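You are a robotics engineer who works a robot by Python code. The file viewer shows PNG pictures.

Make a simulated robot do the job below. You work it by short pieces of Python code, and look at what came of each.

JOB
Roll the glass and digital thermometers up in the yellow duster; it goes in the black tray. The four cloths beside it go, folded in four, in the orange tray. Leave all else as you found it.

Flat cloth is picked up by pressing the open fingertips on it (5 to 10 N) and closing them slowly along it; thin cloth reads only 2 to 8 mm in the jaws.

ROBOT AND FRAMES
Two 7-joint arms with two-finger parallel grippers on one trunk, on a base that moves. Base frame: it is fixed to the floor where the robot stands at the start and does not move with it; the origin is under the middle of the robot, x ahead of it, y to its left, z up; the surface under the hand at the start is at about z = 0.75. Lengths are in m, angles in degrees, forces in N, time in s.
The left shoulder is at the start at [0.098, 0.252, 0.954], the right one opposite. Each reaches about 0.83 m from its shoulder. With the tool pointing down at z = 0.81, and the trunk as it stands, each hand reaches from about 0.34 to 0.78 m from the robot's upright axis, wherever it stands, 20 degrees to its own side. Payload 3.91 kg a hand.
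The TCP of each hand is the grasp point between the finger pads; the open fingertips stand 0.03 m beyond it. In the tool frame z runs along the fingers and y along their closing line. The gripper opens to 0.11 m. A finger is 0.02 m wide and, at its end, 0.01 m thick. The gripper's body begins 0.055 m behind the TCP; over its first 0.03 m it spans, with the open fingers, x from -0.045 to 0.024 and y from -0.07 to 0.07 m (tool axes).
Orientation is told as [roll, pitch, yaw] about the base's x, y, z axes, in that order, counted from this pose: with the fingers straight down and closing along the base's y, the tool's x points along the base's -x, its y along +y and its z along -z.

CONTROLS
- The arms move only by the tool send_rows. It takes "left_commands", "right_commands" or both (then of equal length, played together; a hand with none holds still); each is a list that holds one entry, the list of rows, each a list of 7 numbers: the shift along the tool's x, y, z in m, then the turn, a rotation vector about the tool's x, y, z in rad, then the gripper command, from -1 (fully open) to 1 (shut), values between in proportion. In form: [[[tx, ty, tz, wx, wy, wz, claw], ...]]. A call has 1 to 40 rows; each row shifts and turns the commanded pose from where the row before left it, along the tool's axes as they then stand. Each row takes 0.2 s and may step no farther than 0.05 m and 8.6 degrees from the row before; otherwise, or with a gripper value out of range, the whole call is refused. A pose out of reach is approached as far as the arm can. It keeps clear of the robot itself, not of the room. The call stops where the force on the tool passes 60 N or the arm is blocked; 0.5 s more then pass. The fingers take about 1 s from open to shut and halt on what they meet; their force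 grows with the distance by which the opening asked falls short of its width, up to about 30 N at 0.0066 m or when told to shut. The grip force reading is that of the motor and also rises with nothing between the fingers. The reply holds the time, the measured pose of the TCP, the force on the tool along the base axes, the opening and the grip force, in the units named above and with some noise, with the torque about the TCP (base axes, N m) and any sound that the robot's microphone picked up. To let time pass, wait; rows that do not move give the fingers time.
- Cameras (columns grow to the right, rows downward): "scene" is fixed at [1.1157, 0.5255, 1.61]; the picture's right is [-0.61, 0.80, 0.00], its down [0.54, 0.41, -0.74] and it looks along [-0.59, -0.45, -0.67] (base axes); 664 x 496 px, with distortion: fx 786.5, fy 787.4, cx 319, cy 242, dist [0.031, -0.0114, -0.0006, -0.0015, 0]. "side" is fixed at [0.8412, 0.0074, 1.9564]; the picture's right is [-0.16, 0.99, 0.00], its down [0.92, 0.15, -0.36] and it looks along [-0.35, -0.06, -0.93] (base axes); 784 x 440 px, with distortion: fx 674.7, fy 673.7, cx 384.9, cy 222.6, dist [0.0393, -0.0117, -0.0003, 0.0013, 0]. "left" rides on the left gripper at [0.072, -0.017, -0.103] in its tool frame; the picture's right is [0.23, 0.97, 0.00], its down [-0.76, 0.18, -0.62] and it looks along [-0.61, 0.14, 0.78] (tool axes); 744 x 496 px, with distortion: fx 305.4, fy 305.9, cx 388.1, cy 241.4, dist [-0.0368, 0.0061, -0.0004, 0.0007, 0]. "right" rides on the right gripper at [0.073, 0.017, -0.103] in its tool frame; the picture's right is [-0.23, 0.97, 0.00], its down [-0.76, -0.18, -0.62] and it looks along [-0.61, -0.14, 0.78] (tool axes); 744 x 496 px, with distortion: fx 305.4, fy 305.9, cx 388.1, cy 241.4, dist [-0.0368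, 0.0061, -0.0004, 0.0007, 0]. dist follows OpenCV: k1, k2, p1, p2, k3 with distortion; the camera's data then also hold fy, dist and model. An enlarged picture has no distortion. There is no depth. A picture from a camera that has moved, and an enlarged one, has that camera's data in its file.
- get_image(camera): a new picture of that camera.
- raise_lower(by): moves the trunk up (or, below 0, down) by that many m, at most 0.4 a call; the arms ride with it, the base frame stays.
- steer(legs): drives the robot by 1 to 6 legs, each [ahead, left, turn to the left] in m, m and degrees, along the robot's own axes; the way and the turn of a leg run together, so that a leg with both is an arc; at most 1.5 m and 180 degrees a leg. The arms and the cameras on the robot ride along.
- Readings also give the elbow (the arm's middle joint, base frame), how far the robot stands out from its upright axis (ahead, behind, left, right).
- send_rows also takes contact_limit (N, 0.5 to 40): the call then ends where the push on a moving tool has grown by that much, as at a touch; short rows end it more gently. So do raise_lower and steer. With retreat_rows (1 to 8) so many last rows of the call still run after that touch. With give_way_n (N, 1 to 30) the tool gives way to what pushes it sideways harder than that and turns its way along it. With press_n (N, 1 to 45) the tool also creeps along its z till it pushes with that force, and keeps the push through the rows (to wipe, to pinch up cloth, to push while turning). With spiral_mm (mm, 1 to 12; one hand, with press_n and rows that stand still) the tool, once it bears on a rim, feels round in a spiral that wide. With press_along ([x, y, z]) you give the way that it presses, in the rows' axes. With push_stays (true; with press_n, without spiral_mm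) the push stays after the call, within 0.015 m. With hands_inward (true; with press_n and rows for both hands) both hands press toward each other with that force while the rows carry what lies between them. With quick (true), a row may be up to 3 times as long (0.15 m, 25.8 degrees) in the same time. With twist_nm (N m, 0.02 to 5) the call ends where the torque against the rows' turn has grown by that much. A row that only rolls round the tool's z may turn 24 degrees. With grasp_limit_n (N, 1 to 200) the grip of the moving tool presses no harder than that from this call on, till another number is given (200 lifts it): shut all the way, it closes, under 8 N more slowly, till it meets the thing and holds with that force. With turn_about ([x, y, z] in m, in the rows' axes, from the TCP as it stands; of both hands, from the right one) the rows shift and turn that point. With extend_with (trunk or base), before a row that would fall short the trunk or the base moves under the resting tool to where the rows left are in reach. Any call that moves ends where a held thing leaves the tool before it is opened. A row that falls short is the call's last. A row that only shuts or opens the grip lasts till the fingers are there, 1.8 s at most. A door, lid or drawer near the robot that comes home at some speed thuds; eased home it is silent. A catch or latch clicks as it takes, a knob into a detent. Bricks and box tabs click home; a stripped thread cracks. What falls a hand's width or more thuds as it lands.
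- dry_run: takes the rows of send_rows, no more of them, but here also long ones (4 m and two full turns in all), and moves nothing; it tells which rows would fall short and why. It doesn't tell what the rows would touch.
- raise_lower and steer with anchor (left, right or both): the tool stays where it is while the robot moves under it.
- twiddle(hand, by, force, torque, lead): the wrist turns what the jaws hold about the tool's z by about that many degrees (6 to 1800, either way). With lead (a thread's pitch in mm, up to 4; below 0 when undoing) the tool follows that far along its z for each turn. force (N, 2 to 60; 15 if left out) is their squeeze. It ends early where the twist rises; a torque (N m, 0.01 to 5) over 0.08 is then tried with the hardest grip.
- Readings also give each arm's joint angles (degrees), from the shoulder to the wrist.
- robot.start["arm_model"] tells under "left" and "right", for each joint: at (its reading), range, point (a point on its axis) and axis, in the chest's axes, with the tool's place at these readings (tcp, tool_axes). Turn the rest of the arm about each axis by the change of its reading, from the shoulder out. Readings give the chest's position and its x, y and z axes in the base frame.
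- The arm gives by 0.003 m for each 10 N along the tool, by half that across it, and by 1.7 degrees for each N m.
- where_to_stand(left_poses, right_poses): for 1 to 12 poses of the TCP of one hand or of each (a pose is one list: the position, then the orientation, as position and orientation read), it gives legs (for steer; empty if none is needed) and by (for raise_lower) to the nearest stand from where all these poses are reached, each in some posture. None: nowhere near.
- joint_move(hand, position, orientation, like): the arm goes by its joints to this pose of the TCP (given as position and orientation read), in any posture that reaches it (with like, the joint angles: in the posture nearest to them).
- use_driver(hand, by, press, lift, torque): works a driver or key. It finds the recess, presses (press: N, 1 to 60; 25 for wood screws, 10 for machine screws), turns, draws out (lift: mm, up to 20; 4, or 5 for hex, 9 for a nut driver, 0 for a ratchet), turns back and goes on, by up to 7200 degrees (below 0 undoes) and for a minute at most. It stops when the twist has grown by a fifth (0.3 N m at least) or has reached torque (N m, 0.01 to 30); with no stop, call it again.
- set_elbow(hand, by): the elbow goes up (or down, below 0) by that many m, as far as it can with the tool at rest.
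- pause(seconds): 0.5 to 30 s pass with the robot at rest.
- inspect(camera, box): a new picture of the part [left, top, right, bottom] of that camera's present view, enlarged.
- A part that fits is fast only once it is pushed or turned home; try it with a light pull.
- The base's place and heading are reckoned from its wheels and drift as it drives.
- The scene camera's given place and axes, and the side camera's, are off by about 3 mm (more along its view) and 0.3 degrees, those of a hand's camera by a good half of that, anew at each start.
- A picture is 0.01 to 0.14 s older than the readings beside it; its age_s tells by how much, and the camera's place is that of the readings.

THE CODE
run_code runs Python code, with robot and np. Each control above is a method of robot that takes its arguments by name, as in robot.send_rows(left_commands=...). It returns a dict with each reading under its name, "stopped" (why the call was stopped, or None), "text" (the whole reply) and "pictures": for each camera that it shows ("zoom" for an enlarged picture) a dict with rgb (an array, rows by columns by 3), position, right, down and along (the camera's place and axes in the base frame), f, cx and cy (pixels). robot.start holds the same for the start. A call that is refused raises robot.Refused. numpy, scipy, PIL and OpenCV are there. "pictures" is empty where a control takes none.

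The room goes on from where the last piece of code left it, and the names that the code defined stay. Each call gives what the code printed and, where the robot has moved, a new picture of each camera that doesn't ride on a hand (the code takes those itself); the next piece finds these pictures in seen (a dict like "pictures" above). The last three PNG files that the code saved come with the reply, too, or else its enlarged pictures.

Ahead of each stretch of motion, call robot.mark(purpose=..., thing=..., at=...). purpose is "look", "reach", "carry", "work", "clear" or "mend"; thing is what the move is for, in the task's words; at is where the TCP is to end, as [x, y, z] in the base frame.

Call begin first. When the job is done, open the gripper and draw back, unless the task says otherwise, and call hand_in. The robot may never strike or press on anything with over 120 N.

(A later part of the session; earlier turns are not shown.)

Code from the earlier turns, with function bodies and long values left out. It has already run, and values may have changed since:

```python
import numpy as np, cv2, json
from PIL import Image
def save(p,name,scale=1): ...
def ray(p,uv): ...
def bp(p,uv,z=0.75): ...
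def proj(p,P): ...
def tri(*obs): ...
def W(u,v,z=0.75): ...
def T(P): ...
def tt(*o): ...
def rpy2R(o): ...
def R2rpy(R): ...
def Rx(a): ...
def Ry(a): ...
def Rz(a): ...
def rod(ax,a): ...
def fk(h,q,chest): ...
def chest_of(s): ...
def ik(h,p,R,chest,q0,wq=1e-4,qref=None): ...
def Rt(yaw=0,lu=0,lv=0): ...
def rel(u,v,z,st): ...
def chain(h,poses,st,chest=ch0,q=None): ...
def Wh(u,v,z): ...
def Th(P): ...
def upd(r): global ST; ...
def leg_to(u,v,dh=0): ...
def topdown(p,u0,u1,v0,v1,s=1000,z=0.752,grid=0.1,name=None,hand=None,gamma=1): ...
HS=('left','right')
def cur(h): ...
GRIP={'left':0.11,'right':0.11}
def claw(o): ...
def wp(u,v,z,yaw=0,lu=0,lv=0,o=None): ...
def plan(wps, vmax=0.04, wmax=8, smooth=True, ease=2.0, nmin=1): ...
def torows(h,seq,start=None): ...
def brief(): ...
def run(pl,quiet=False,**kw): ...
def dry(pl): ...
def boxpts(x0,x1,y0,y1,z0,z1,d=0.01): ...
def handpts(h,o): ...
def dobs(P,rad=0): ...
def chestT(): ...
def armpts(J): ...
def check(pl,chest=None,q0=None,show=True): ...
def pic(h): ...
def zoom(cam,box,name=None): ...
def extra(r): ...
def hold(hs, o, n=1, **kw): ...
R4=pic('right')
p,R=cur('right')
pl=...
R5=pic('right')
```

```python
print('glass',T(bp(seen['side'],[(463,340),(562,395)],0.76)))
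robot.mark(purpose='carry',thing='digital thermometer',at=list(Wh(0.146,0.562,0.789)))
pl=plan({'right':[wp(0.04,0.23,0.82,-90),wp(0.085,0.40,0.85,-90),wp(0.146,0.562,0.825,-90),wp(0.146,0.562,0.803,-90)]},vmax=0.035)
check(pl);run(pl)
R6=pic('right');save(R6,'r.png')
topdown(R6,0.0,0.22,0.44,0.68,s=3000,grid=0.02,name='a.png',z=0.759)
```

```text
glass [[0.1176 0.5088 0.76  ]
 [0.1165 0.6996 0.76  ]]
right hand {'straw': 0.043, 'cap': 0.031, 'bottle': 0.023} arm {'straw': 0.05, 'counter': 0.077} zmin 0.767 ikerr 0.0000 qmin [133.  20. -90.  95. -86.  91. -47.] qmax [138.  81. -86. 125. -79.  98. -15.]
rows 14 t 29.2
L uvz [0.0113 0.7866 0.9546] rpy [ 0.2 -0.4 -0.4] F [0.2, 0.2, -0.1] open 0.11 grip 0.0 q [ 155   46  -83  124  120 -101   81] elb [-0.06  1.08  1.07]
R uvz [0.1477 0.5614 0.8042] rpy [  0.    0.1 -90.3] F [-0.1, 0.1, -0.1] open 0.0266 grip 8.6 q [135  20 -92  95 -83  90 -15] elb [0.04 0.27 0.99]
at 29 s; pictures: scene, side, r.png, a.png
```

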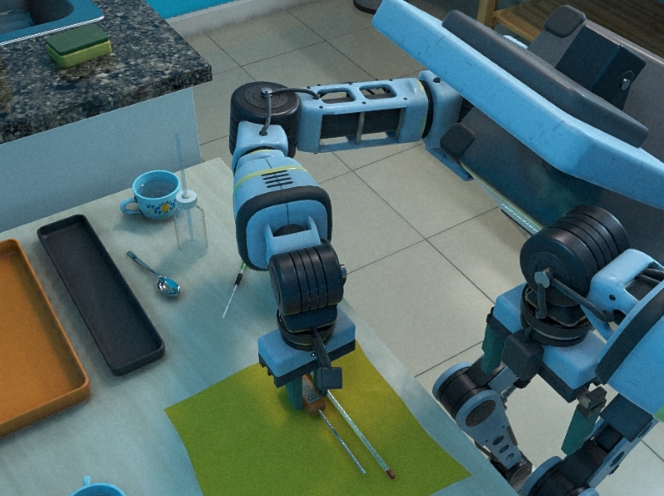

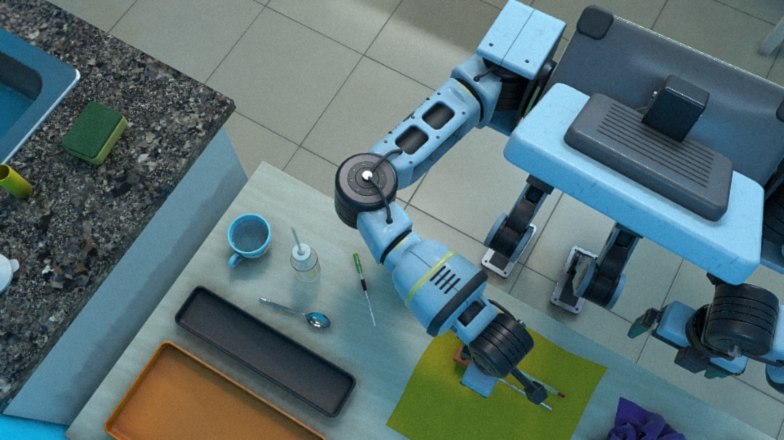

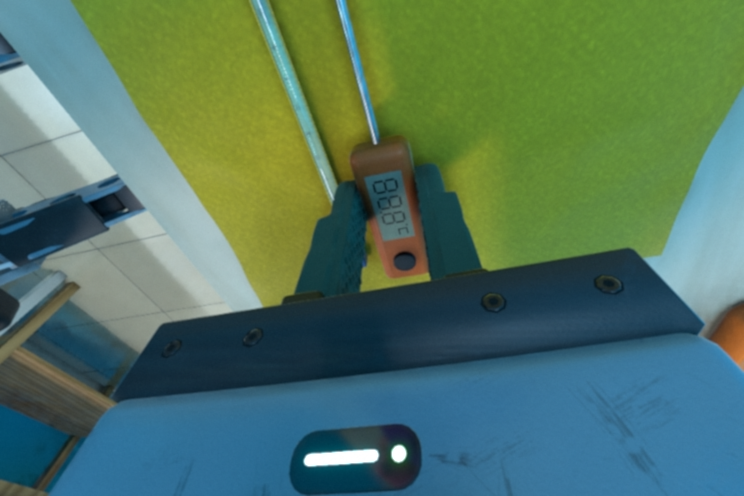

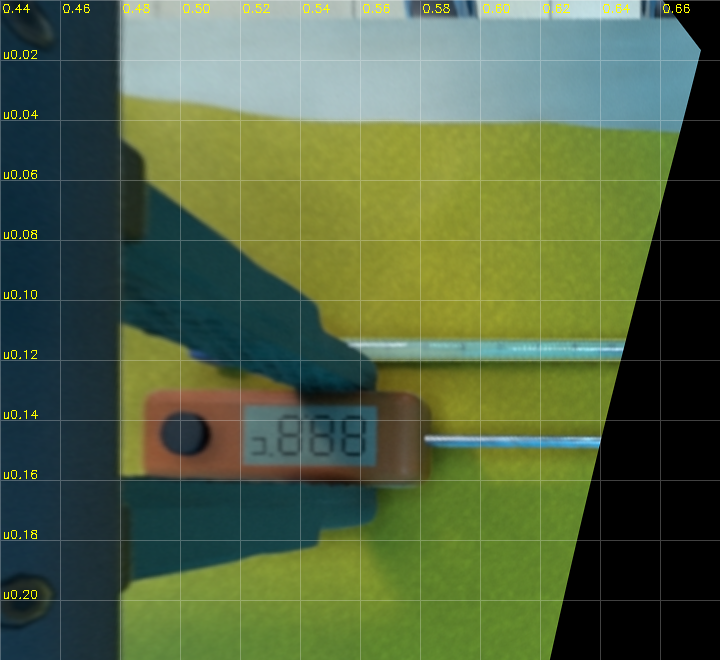

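```python
r=run(plan({'right':[wp(0.1478,0.562,0.782,-90)]},vmax=0.0025,ease=0),contact_limit=2)
robot.mark(purpose='clear',thing='digital thermometer',at=list(Wh(0.148,0.56,0.825)))
p,R=cur('right')
run({'right':[(p+[0,0,0.0005],R,0.033),(p+[0.0005,0,0.001],R,0.033),(p+[0.0005,0,0.0015],R,0.033),(p+[0.0005,0,0.006],R,0.033)]},quiet=True)
robot.mark(purpose='reach',thing='near edge of the yellow duster',at=list(Wh(0.064,0.523,0.786)))
pl=plan({'right':[wp(0.146,0.558,0.825,-90,o=0.035),wp(0.09,0.53,0.835,-90),wp(0.064,0.523,0.81,-90)],
         'left':[wp(0.025,0.765,0.925,-25,o=0.08),wp(0.058,0.705,0.85,-75,o=0.04),wp(0.069,0.688,0.81,-90,o=0.035)]},vmax=0.03)
check(pl);dry(pl)
```

```text
>> stopped in row 8 (right hand): the force on the tool changed by as much as was asked; the commanded pose now lies on the row's line, as far along as the tool got []
rows 9 t 31.3
L uvz [0.0112 0.7865 0.9547] rpy [ 0.2 -0.4 -0.3] F [-0.1, 0.3, 0.0] open 0.11 grip 0.1 q [ 155   46  -83  124  120 -101   81] elb [-0.06  1.08  1.07]
R uvz [0.1476 0.5617 0.7896] rpy [  0.    0.1 -90.3] F [-0.4, -0.1, 0.7] open 0.0266 grip 8.3 q [134  20 -93  95 -85  88 -15] elb [0.04 0.27 0.98]
right hand {} arm {'straw': 0.062} zmin 0.768 ikerr 0.0000 qmin [135.  20. -93.  95. -84.  89. -15.] qmax [139.  30. -90. 117. -80.  92.  -3.]
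left hand {} arm {} zmin 0.780 ikerr 0.0000 qmin [ 133.   29.  -87.  115.   96. -101.   -3.] qmax [155.  46. -82. 123. 120. -93.  80.]
hand-hand 0.026
dry 14 every row is in reach
at 33 s; pictures: scene, side
```

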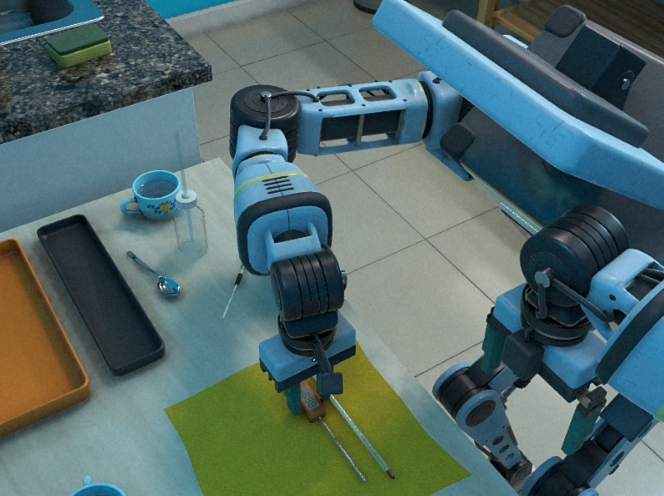

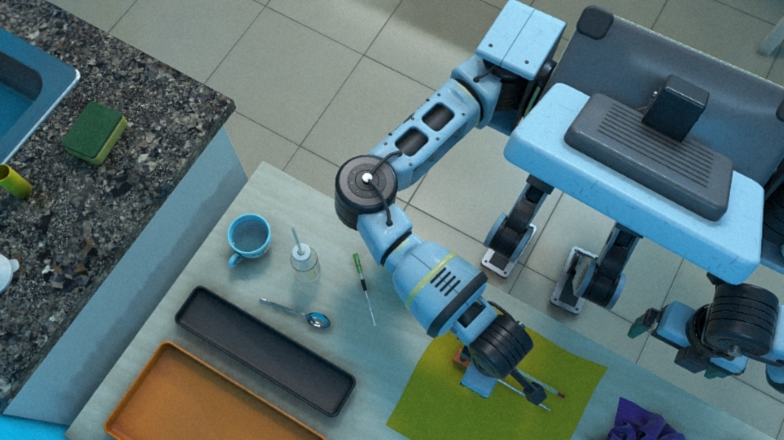

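```python
run(pl)
R7=pic('right');L7=pic('left')
a=topdown(R7,0.0,0.22,0.44,0.62,s=2500,grid=0.02,z=0.756)
b=topdown(L7,0.0,0.22,0.58,0.80,s=2500,grid=0.02,z=0.756)
Image.fromarray(np.hstack([a,b])).save('a.png')
Image.fromarray(np.hstack([R7['rgb'],L7['rgb']])).save('b.png')
```

```text
rows 14 t 35.9
L uvz [0.0689 0.688  0.8097] rpy [  0.2   0.  -89.9] F [0.1, 0.3, 0.2] open 0.0356 grip 0.0 q [132  29 -86 116  96 -93  -3] elb [0.02 0.99 0.98]
R uvz [0.0645 0.5222 0.8109] rpy [  0.    0.1 -89.8] F [-0.1, 0.1, 0.0] open 0.0336 grip 0.1 q [136  30 -90 117 -82  90  -3] elb [0.02 0.22 1.  ]
at 36 s; pictures: scene, side, a.png, b.png
```

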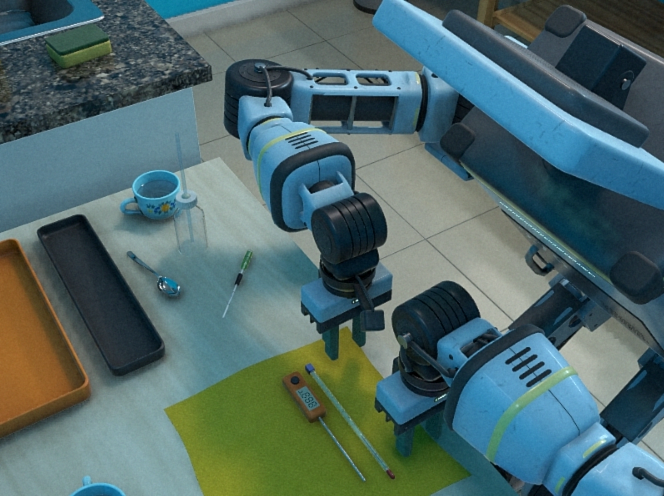

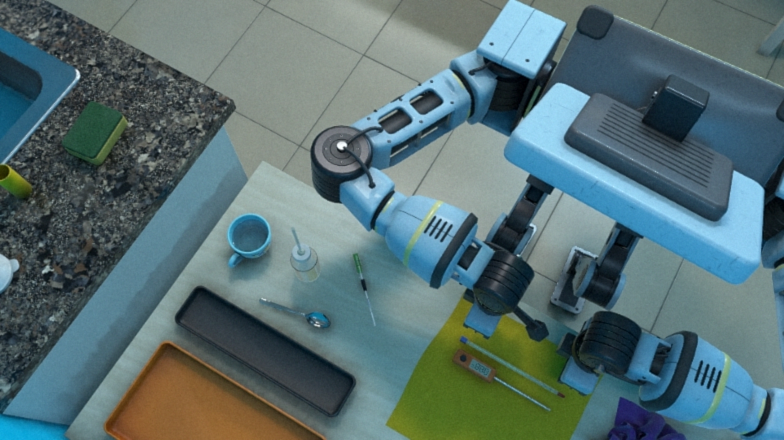

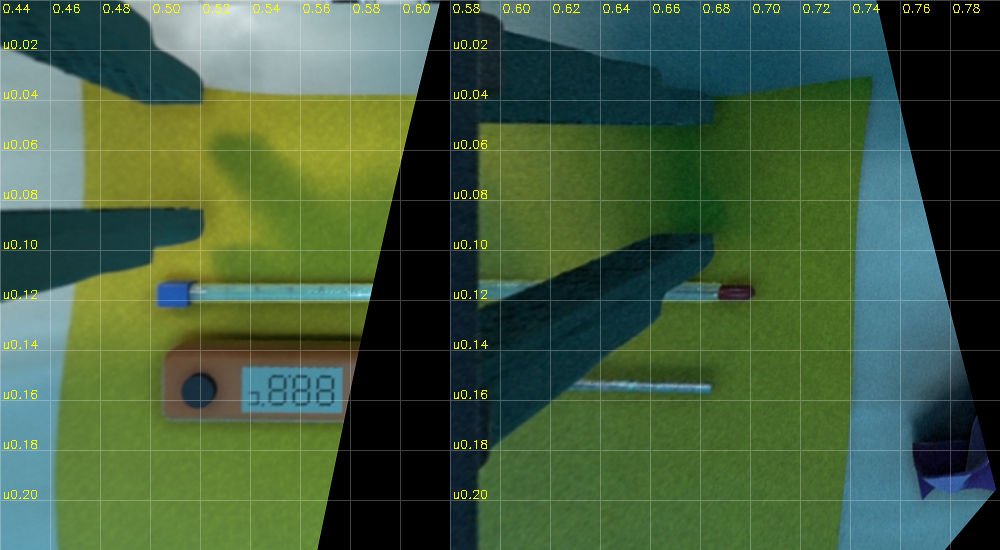

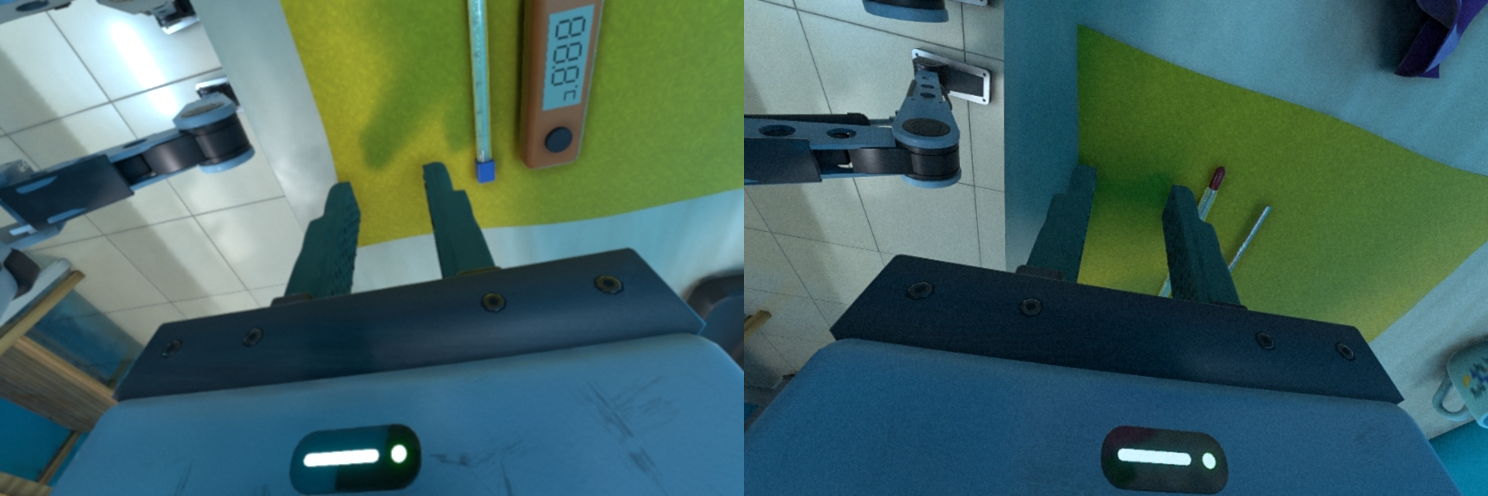

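```python
def pinch(hs,n=8,press=6,pre=4,shift=None,**kw):
    if isinstance(hs,str): hs=[hs]
    cm={}
    for h in hs:
        o=GRIP[h];R=cur(h)[1];d=R.T@np.array(shift[h])/n if shift else np.zeros(3)
        cm[h+'_commands']=[[[0,0,0,0,0,0,claw(o)]]*pre+[[float(d[0]),float(d[1]),0,0,0,0,claw(o*(1-(i+1)/n))] for i in range(n)]+[[0,0,0,0,0,0,1]]*2]
    r=upd(robot.send_rows(**cm,press_n=press,**kw));extra(r)
    for h in hs: GRIP[h]=0.0
    brief();return r
run(plan({'right':[wp(0.062,0.523,0.788,-90)],'left':[wp(0.066,0.688,0.788,-90)]},vmax=0.012),quiet=True)
pinch(HS,grasp_limit_n=200)
def both(name='b.png',box=(250,60,530,300)):
    ps=[zoom(h,box) for h in('right','left')]
    Image.fromarray(np.hstack([p['rgb'] for p in ps])).save(name);return ps
both()
sz=zoom('scene',[230,300,490,496],'z1.png')
```

```text
L uvz [0.0653 0.6875 0.7864] rpy [ -0.1   0.  -90.3] F [-0.3, 0.0, 7.0] open 0.007 grip 19.6 q [130  29 -88 116  93 -92  -2] elb [0.02 0.99 0.96]
R uvz [0.0615 0.524  0.785 ] rpy [  0.4   0.1 -90.2] F [1.6, 0.5, 6.5] open 0.0022 grip 3.1 q [134  30 -93 118 -86  88  -2] elb [0.02 0.22 0.98]
at 45 s; pictures: scene, side, b.png, z1.png
```

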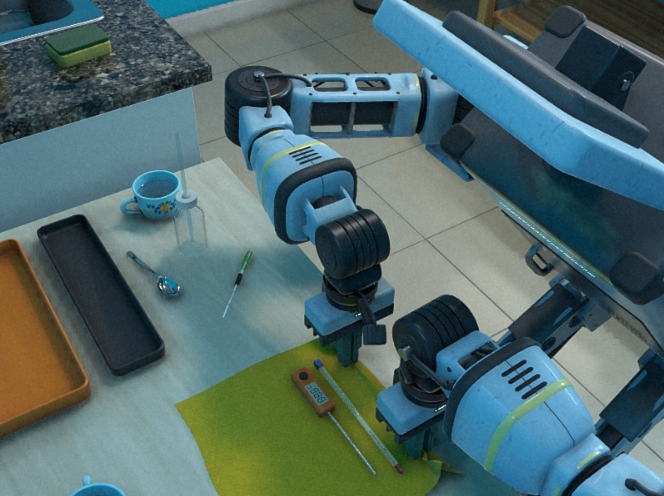

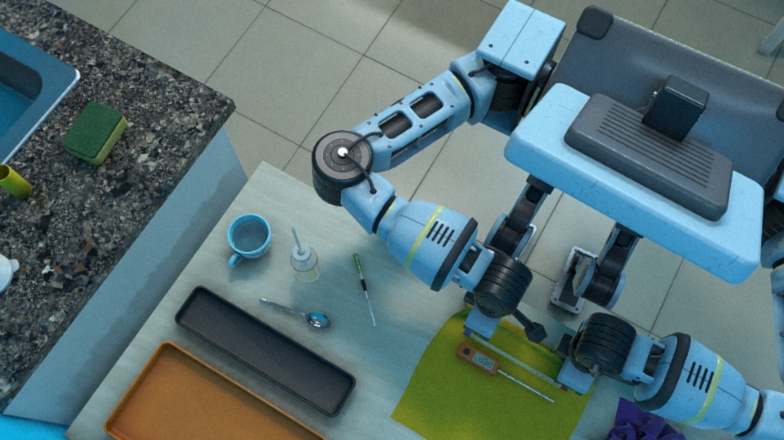

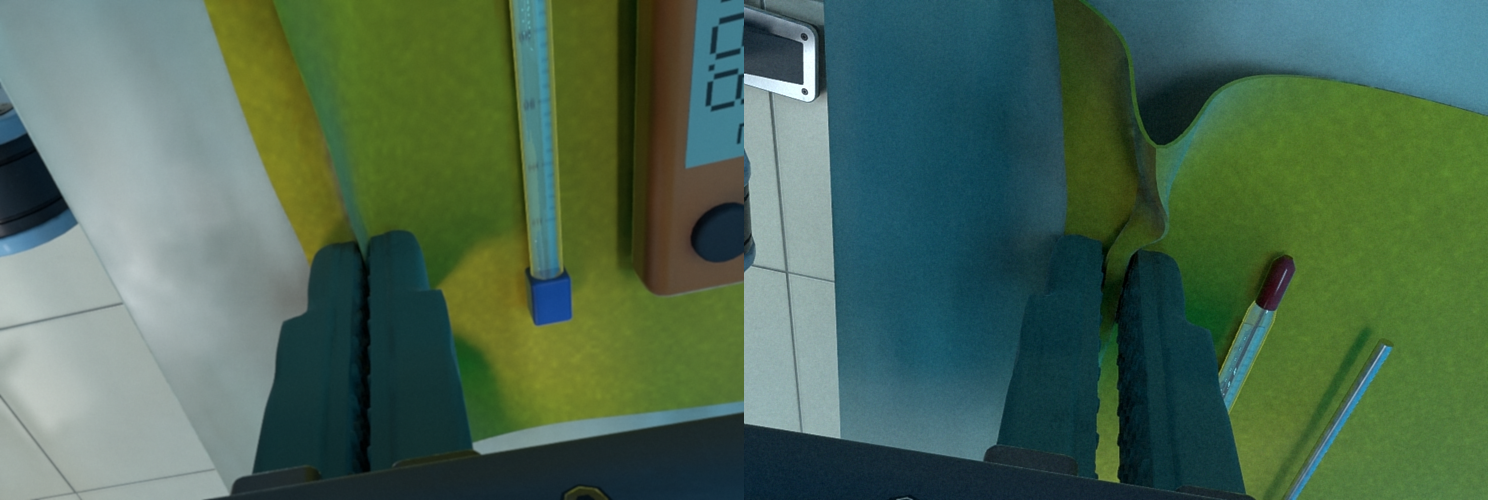

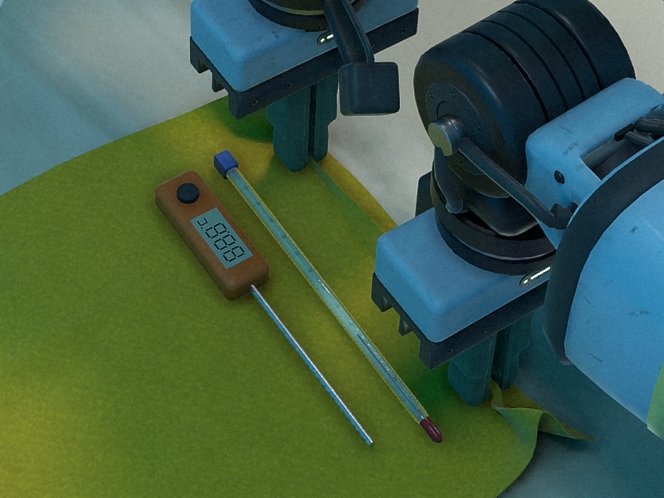

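```python
def wt(u,v,z,yaw=0,lu=0,lv=0,o=None):
    R=Rt(yaw,lu,lv);return (np.array([u,v,z])-0.03*R[:,2],R,o)
def tip(h):
    p,R=cur(h);return p+0.03*R[:,2]
print('glass',T(bp(sz,[(225,163),(437,437)],0.762)),'dig',T(bp(sz,[(187,192),(372,443)],0.768)))
arc=[(0.066,0.772,5),(0.080,0.788,15),(0.103,0.795,27),(0.128,0.791,38),(0.150,0.780,45)]
pl=plan({'right':[wt(u,0.524,z,-90,t,-t/6) for u,z,t in arc],'left':[wt(u+0.002,0.6875,z+0.001,-90,t,t/6) for u,z,t in arc]},vmax=0.011,wmax=5)
check(pl);dry(pl)
```

```text
glass [[0.103  0.5077 0.762 ]
 [0.1044 0.7011 0.762 ]] dig [[0.1326 0.5177 0.768 ]
 [0.1348 0.6902 0.768 ]]
right hand {} arm {'straw': 0.055} zmin 0.758 ikerr 0.0000 qmin [127.  11. -95.  51. -84.  88. -40.] qmax [135.  30. -87. 117. -49. 114.  -2.]
left hand {} arm {} zmin 0.759 ikerr 0.0000 qmin [ 125.   10.  -96.   50.   94. -114.  -41.] qmax [130.  29. -82. 116. 131. -92.  -3.]
hand-hand 0.024
dry 14 every row is in reach
at 45 s; pictures: scene, side
```

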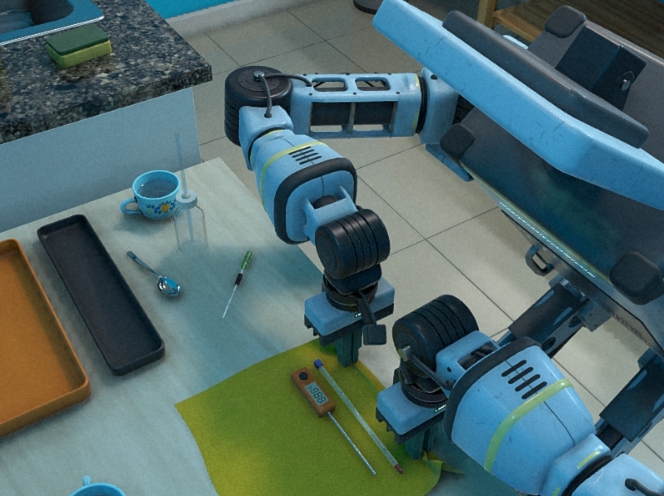

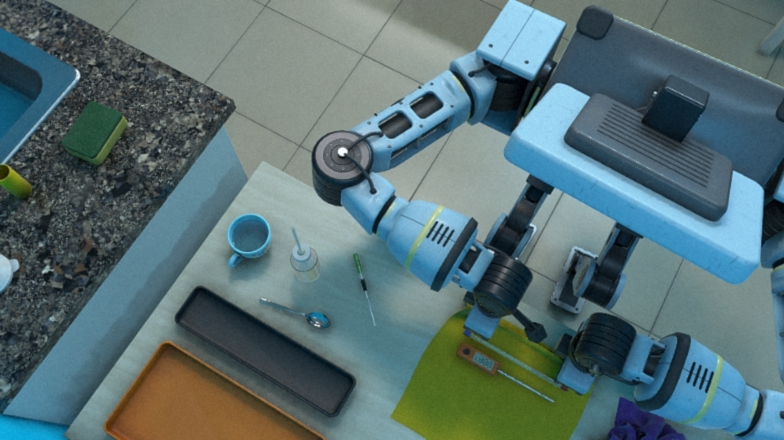

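```python
robot.mark(purpose='work',thing='yellow duster: edge over the thermometers',at=list(Wh(*pl['right'][-1][0])))
run(pl)
both(box=(200,0,580,320))
sz=zoom('scene',[200,280,490,496],'z1.png')
sz2=zoom('side',[400,270,660,440],'z2.png')
```

```text
rows 14 t 48.3
L uvz [0.1731 0.6915 0.7991] rpy [-45.3  -5.5 -84.7] F [-2.3, -2.3, 1.6] open 0.0042 grip 30.7 q [ 127   10  -92   50  128 -115  -40] elb [0.05 0.89 0.95]
R uvz [0.1713 0.5198 0.7977] rpy [-45.4   5.1 -95.3] F [0.6, 2.1, 0.3] open 0.0017 grip 30.5 q [129  11 -97  51 -48 114 -41] elb [0.05 0.32 0.96]
at 48 s; pictures: scene, side, b.png, z1.png, z2.png
```

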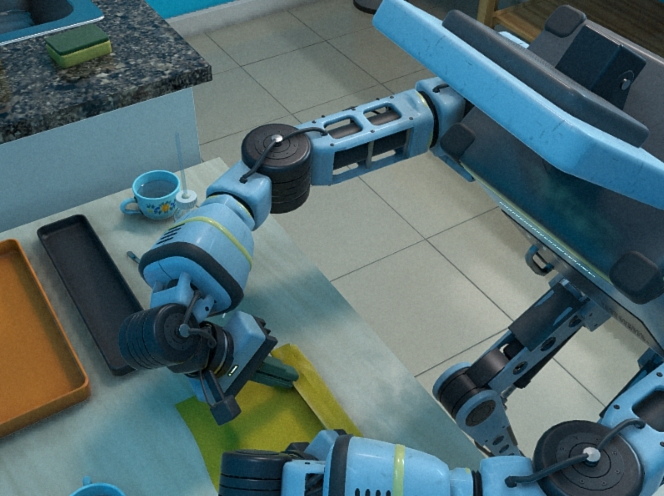

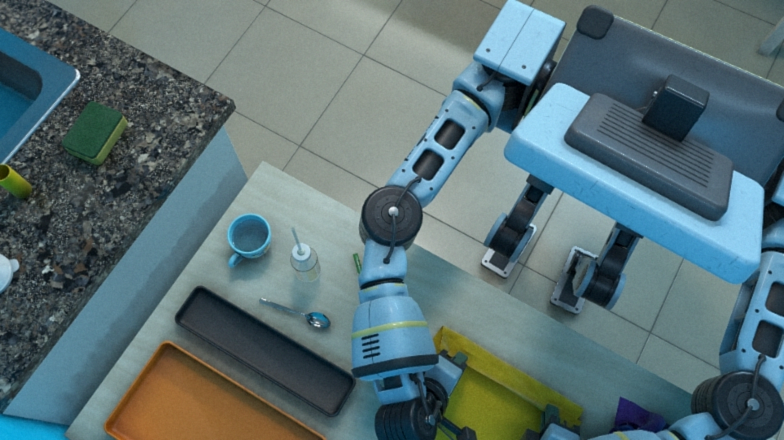

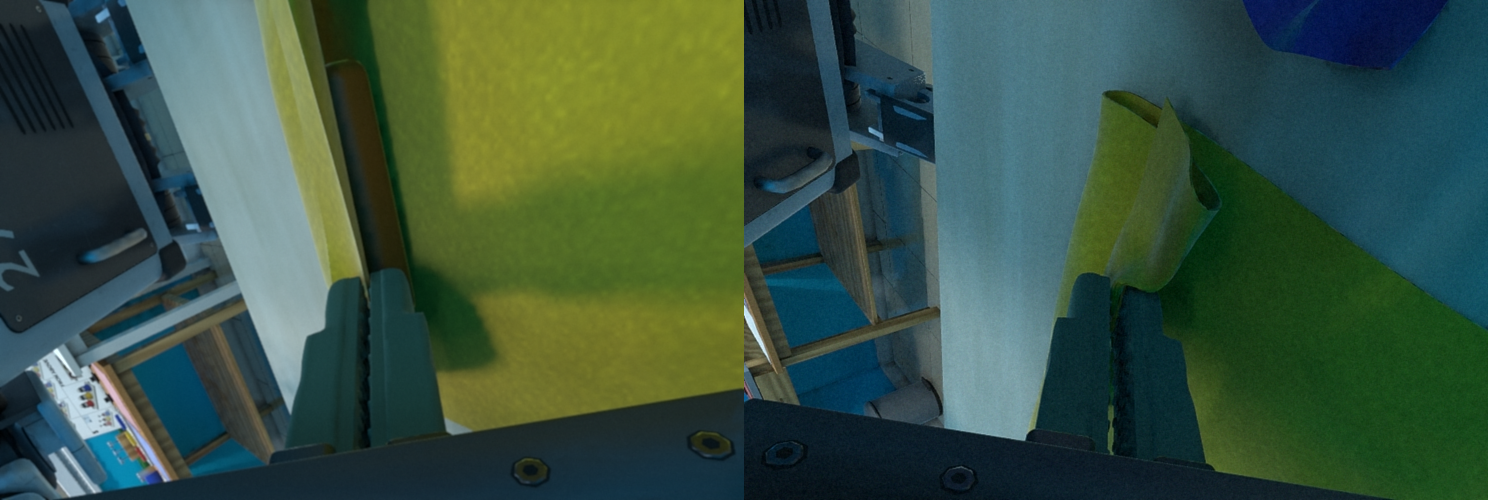

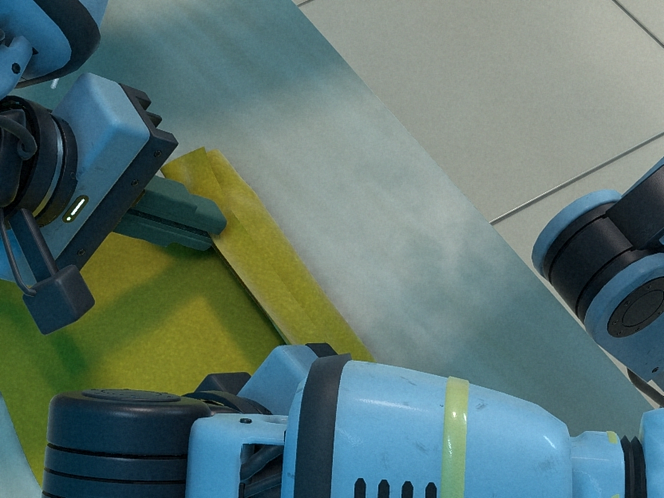

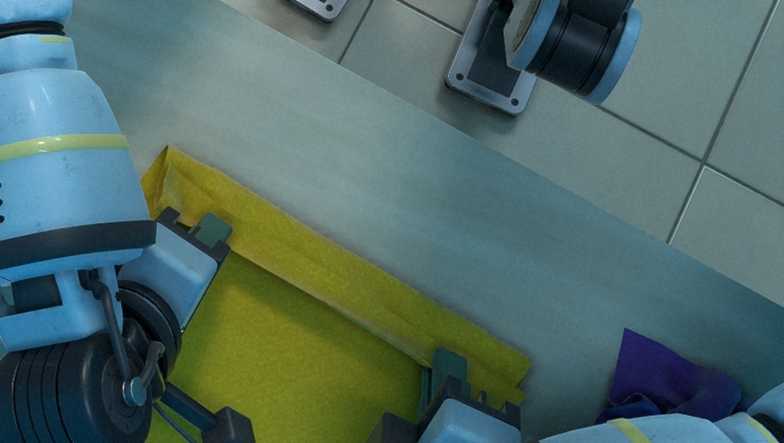

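```python
robot.mark(purpose='clear',thing='yellow duster',at=list(Wh(0.14,0.523,0.84)))
run(plan({'right':[wt(0.153,0.524,0.781,-90,45,-7.5,0.02)],'left':[wt(0.155,0.6875,0.782,-90,45,7.5,0.02)]},nmin=3,ease=0),quiet=True)
pl=plan({'right':[wt(0.172,0.524,0.797,-90,38,-6,0.03),wt(0.165,0.524,0.815,-90,15,-4,0.055),wt(0.13,0.524,0.815,-90,-15,-3,0.06)],
         'left':[wt(0.174,0.6875,0.798,-90,38,6,0.03),wt(0.165,0.6875,0.815,-90,15,4,0.055),wt(0.13,0.6875,0.815,-90,-15,3,0.06)]},vmax=0.02,wmax=7)
check(pl);run(pl)
both(box=(200,0,580,320))
sz=zoom('scene',[200,280,490,496],'z1.png')
sz2=zoom('side',[400,270,660,440],'z2.png')
```

```text
right hand {} arm {'straw': 0.073} zmin 0.769 ikerr 0.0000 qmin [ 130.    9. -101.   48.  -88.   78.  -44.] qmax [149.  30. -98. 115. -48. 114.  -6.]
left hand {} arm {} zmin 0.770 ikerr 0.0000 qmin [ 130.    8. -100.   46.   92. -114.  -44.] qmax [149.  30. -97. 115. 131. -78.  -6.]
hand-hand 0.037
rows 11 t 52.1
L uvz [0.1229 0.6889 0.844 ] rpy [ 14.7  -3.  -90.7] F [1.0, 0.4, -0.3] open 0.058 grip 0.1 q [148  30 -99 114  92 -79  -6] elb [0.01 1.   1.05]
R uvz [0.1211 0.5219 0.8436] rpy [ 15.2   3.2 -88.9] F [0.1, 0.1, 0.1] open 0.0588 grip 0.0 q [ 150   31 -101  116  -88   77   -6] elb [0.   0.21 1.06]
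at 52 s; pictures: scene, side, b.png, z1.png, z2.png
```

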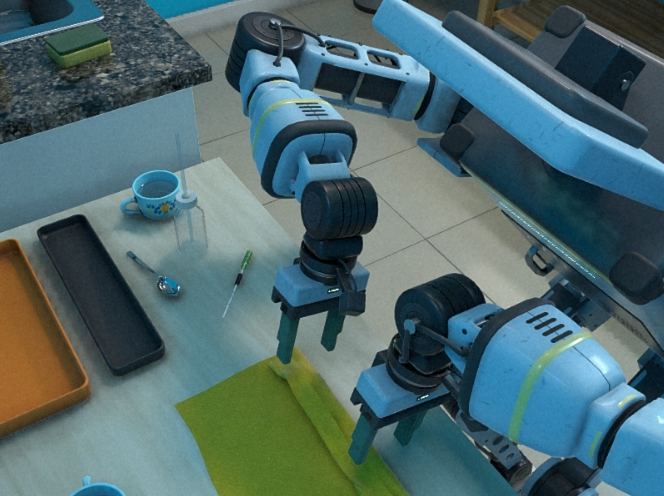

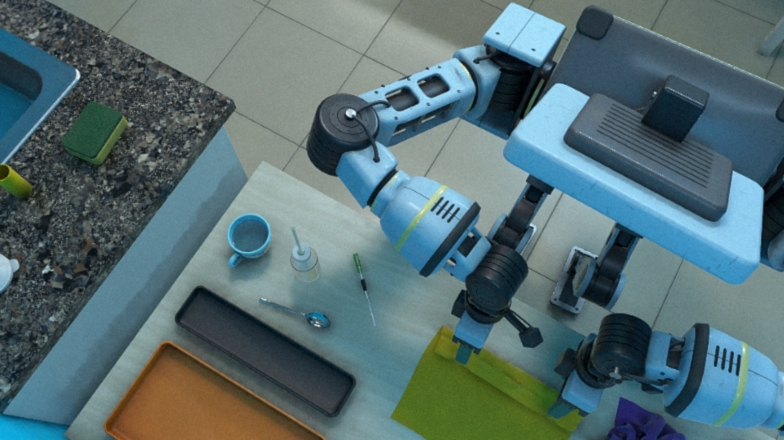

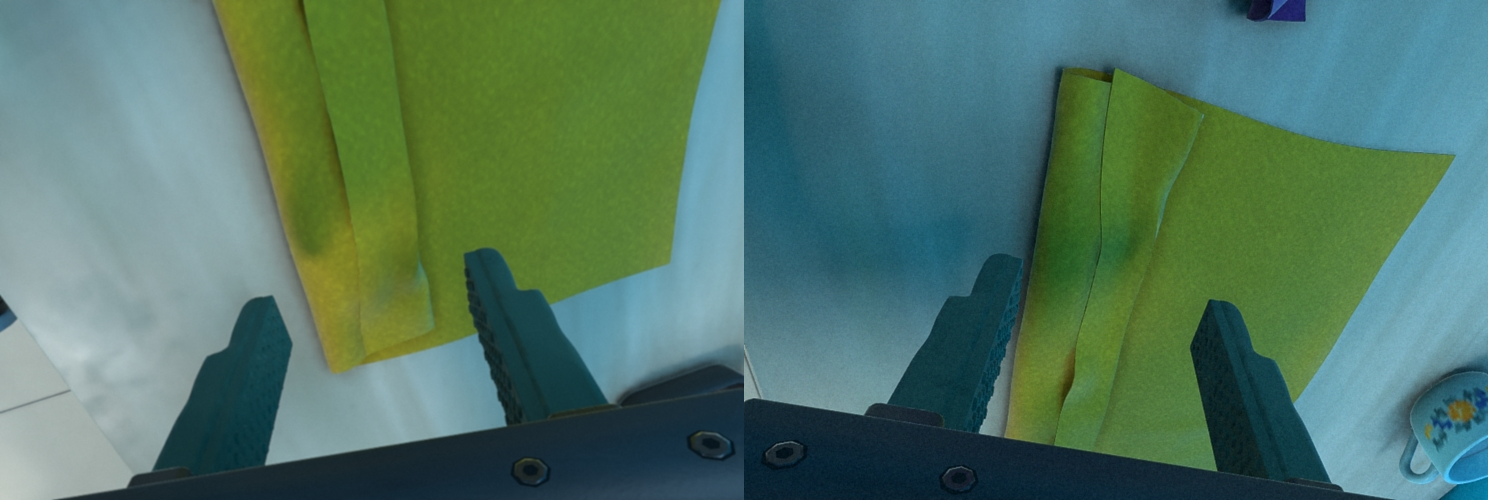

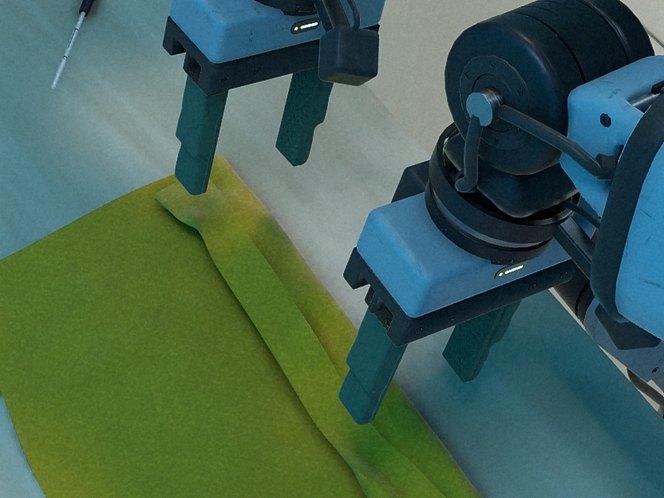

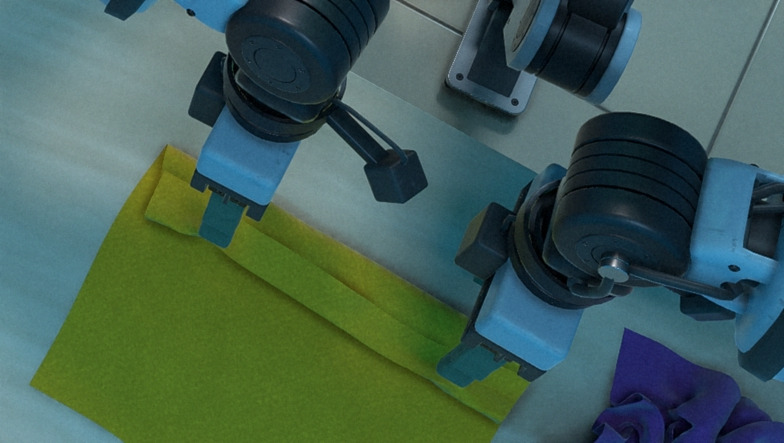

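```python
def td2(u0=0.05,u1=0.33,z=0.765,s=2500,vr=(0.44,0.62),vl=(0.60,0.80),name='a.png'):
    global Rp,Lp
    Rp=pic('right');Lp=pic('left')
    a=topdown(Rp,u0,u1,*vr,s=s,grid=0.02,z=z);b=topdown(Lp,u0,u1,*vl,s=s,grid=0.02,z=z,gamma=0.8)
    Image.fromarray(np.hstack([a,b])).save(name)
td2()
topdown(sz2,0.05,0.33,0.44,0.8,s=2500,grid=0.02,z=0.765,name='b.png')
```

```text
at 52 s; pictures: a.png, b.png
```

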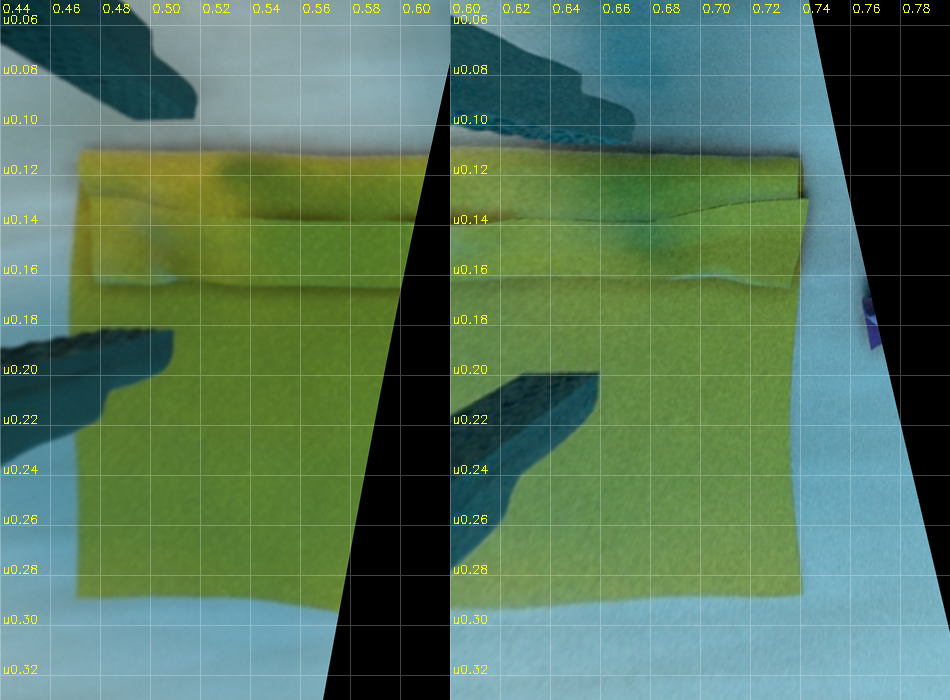

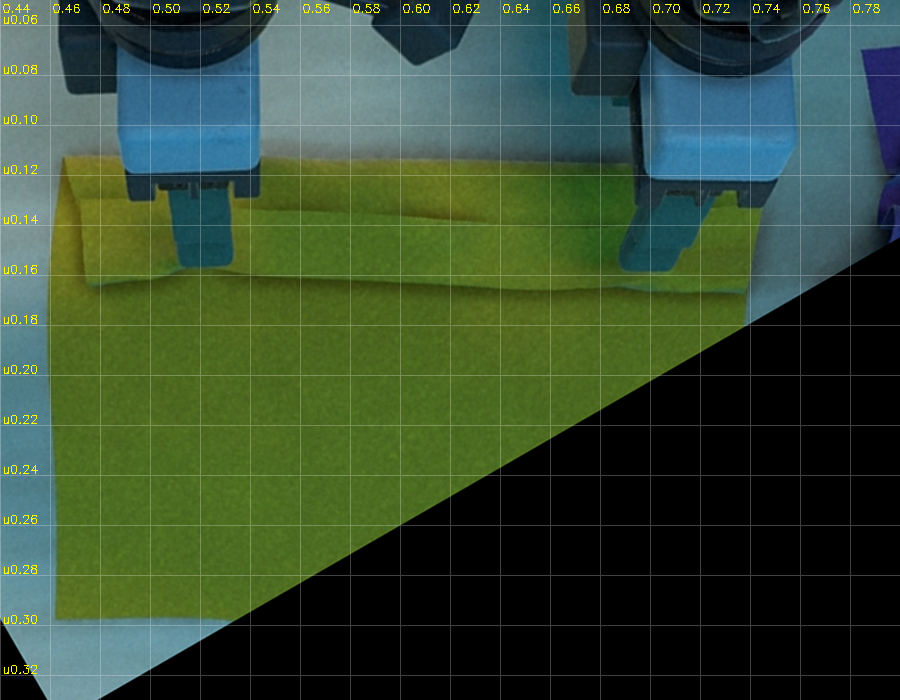

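```python
robot.mark(purpose='reach',thing='rear fold of the yellow duster',at=list(Wh(0.114,0.484,0.786)))
pl=plan({'right':[wt(0.119,0.488,0.792,-90,-9,0,0.03),wt(0.117,0.484,0.772,-90,-6,0,0.024)],
         'left':[wt(0.120,0.717,0.793,-90,-9,0,0.03),wt(0.118,0.722,0.773,-90,-6,0,0.024)]},vmax=0.015,wmax=5)
check(pl);run(pl)
both(box=(250,40,530,260))
td2(0.07,0.2,z=0.76,s=4000,vr=(0.44,0.56),vl=(0.67,0.79))
```

```text
right hand {} arm {} zmin 0.770 ikerr 0.0000 qmin [ 146.   31. -104.  114.  -88.   77.  -12.] qmax [ 150.   34. -101.  116.  -84.   79.   -6.]
left hand {} arm {} zmin 0.771 ikerr 0.0000 qmin [ 144.   30. -102.  113.   92.  -81.  -11.] qmax [148.  33. -99. 115.  95. -80.  -6.]
hand-hand 0.044
rows 7 t 53.9
L uvz [0.114  0.7222 0.8027] rpy [  5.9   0.1 -90.1] F [0.5, 0.2, -0.2] open 0.0241 grip 0.1 q [ 144   33 -102  113   95  -81  -11] elb [0.01 1.02 1.03]
R uvz [0.1142 0.4834 0.802 ] rpy [  5.9  -0.3 -90. ] F [-0.1, 0.4, 0.1] open 0.0249 grip 0.1 q [ 145   34 -104  114  -84   80  -12] elb [-0.    0.19  1.03]
at 54 s; pictures: scene, side, b.png, a.png
```

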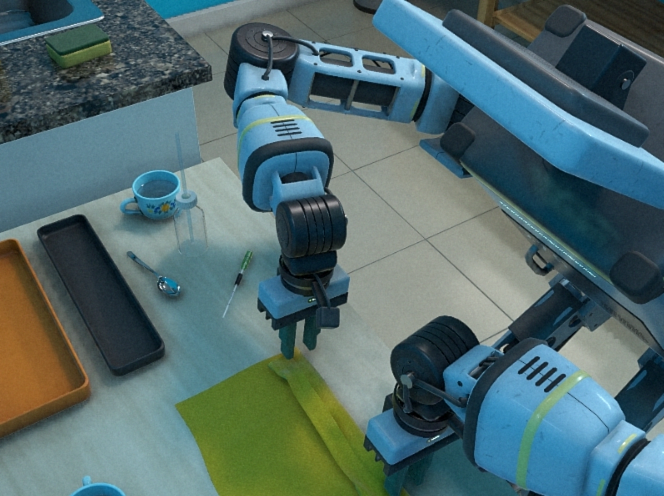

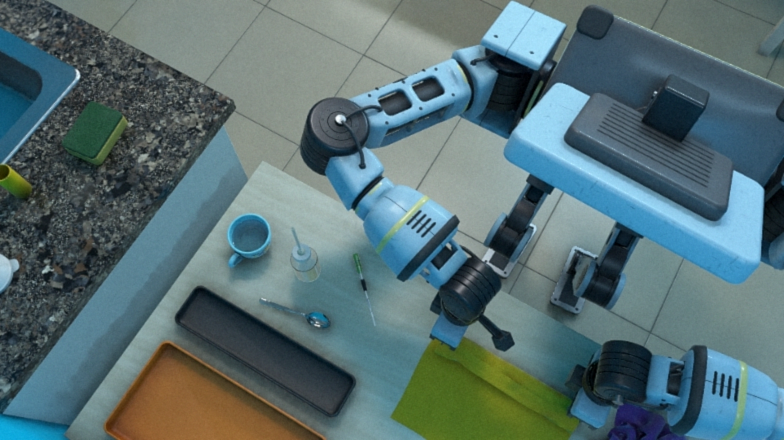

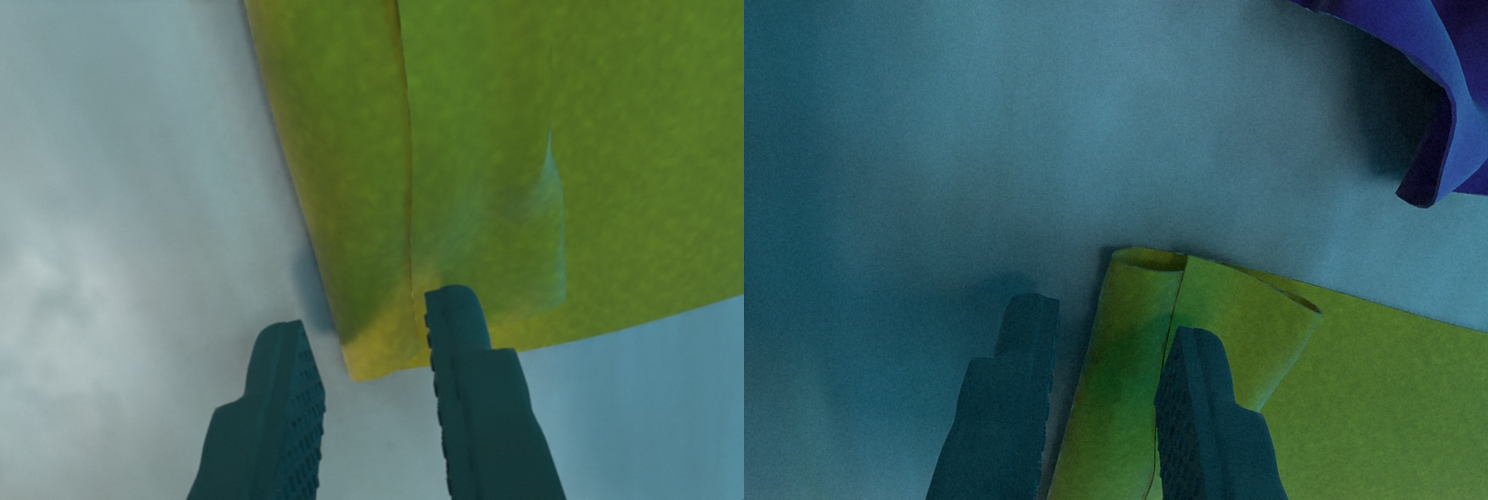

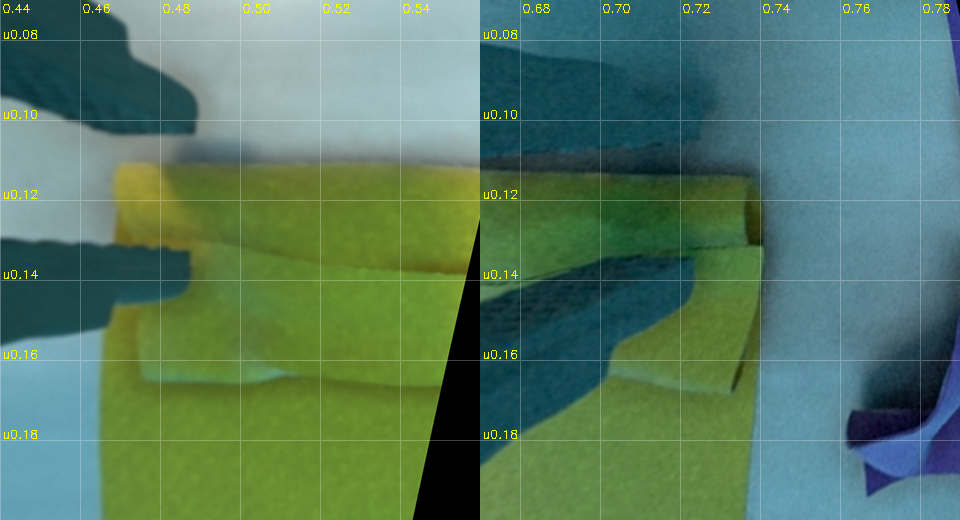

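```python
run(plan({'right':[wt(0.117,0.484,0.760,-90,-6,0)],'left':[wt(0.119,0.722,0.7615,-90,-6,0)]},vmax=0.008),quiet=True)
pinch(HS,n=6,press=5,pre=3,shift={h:[0.007,0,0] for h in HS})
print(tip('right'),tip('left'))
both(box=(250,40,530,260))
sz=zoom('scene',[200,280,490,496],'z1.png')
```

```text
L uvz [0.1239 0.7212 0.7877] rpy [  6.3  -0.3 -90.1] F [-0.9, -1.0, 3.9] open 0.0022 grip 13.6 q [ 142   32 -102  112   93  -80  -12] elb [0.01 1.01 1.02]
R uvz [0.1211 0.4846 0.7859] rpy [  6.1   0.2 -90. ] F [-1.0, 1.3, 4.2] open 0.005 grip 4.3 q [ 143   34 -104  113  -86   78  -12] elb [0.   0.2  1.02]
[0.1242 0.4847 0.7561] [0.1272 0.721  0.7579]
at 58 s; pictures: scene, side, b.png, z1.png
```

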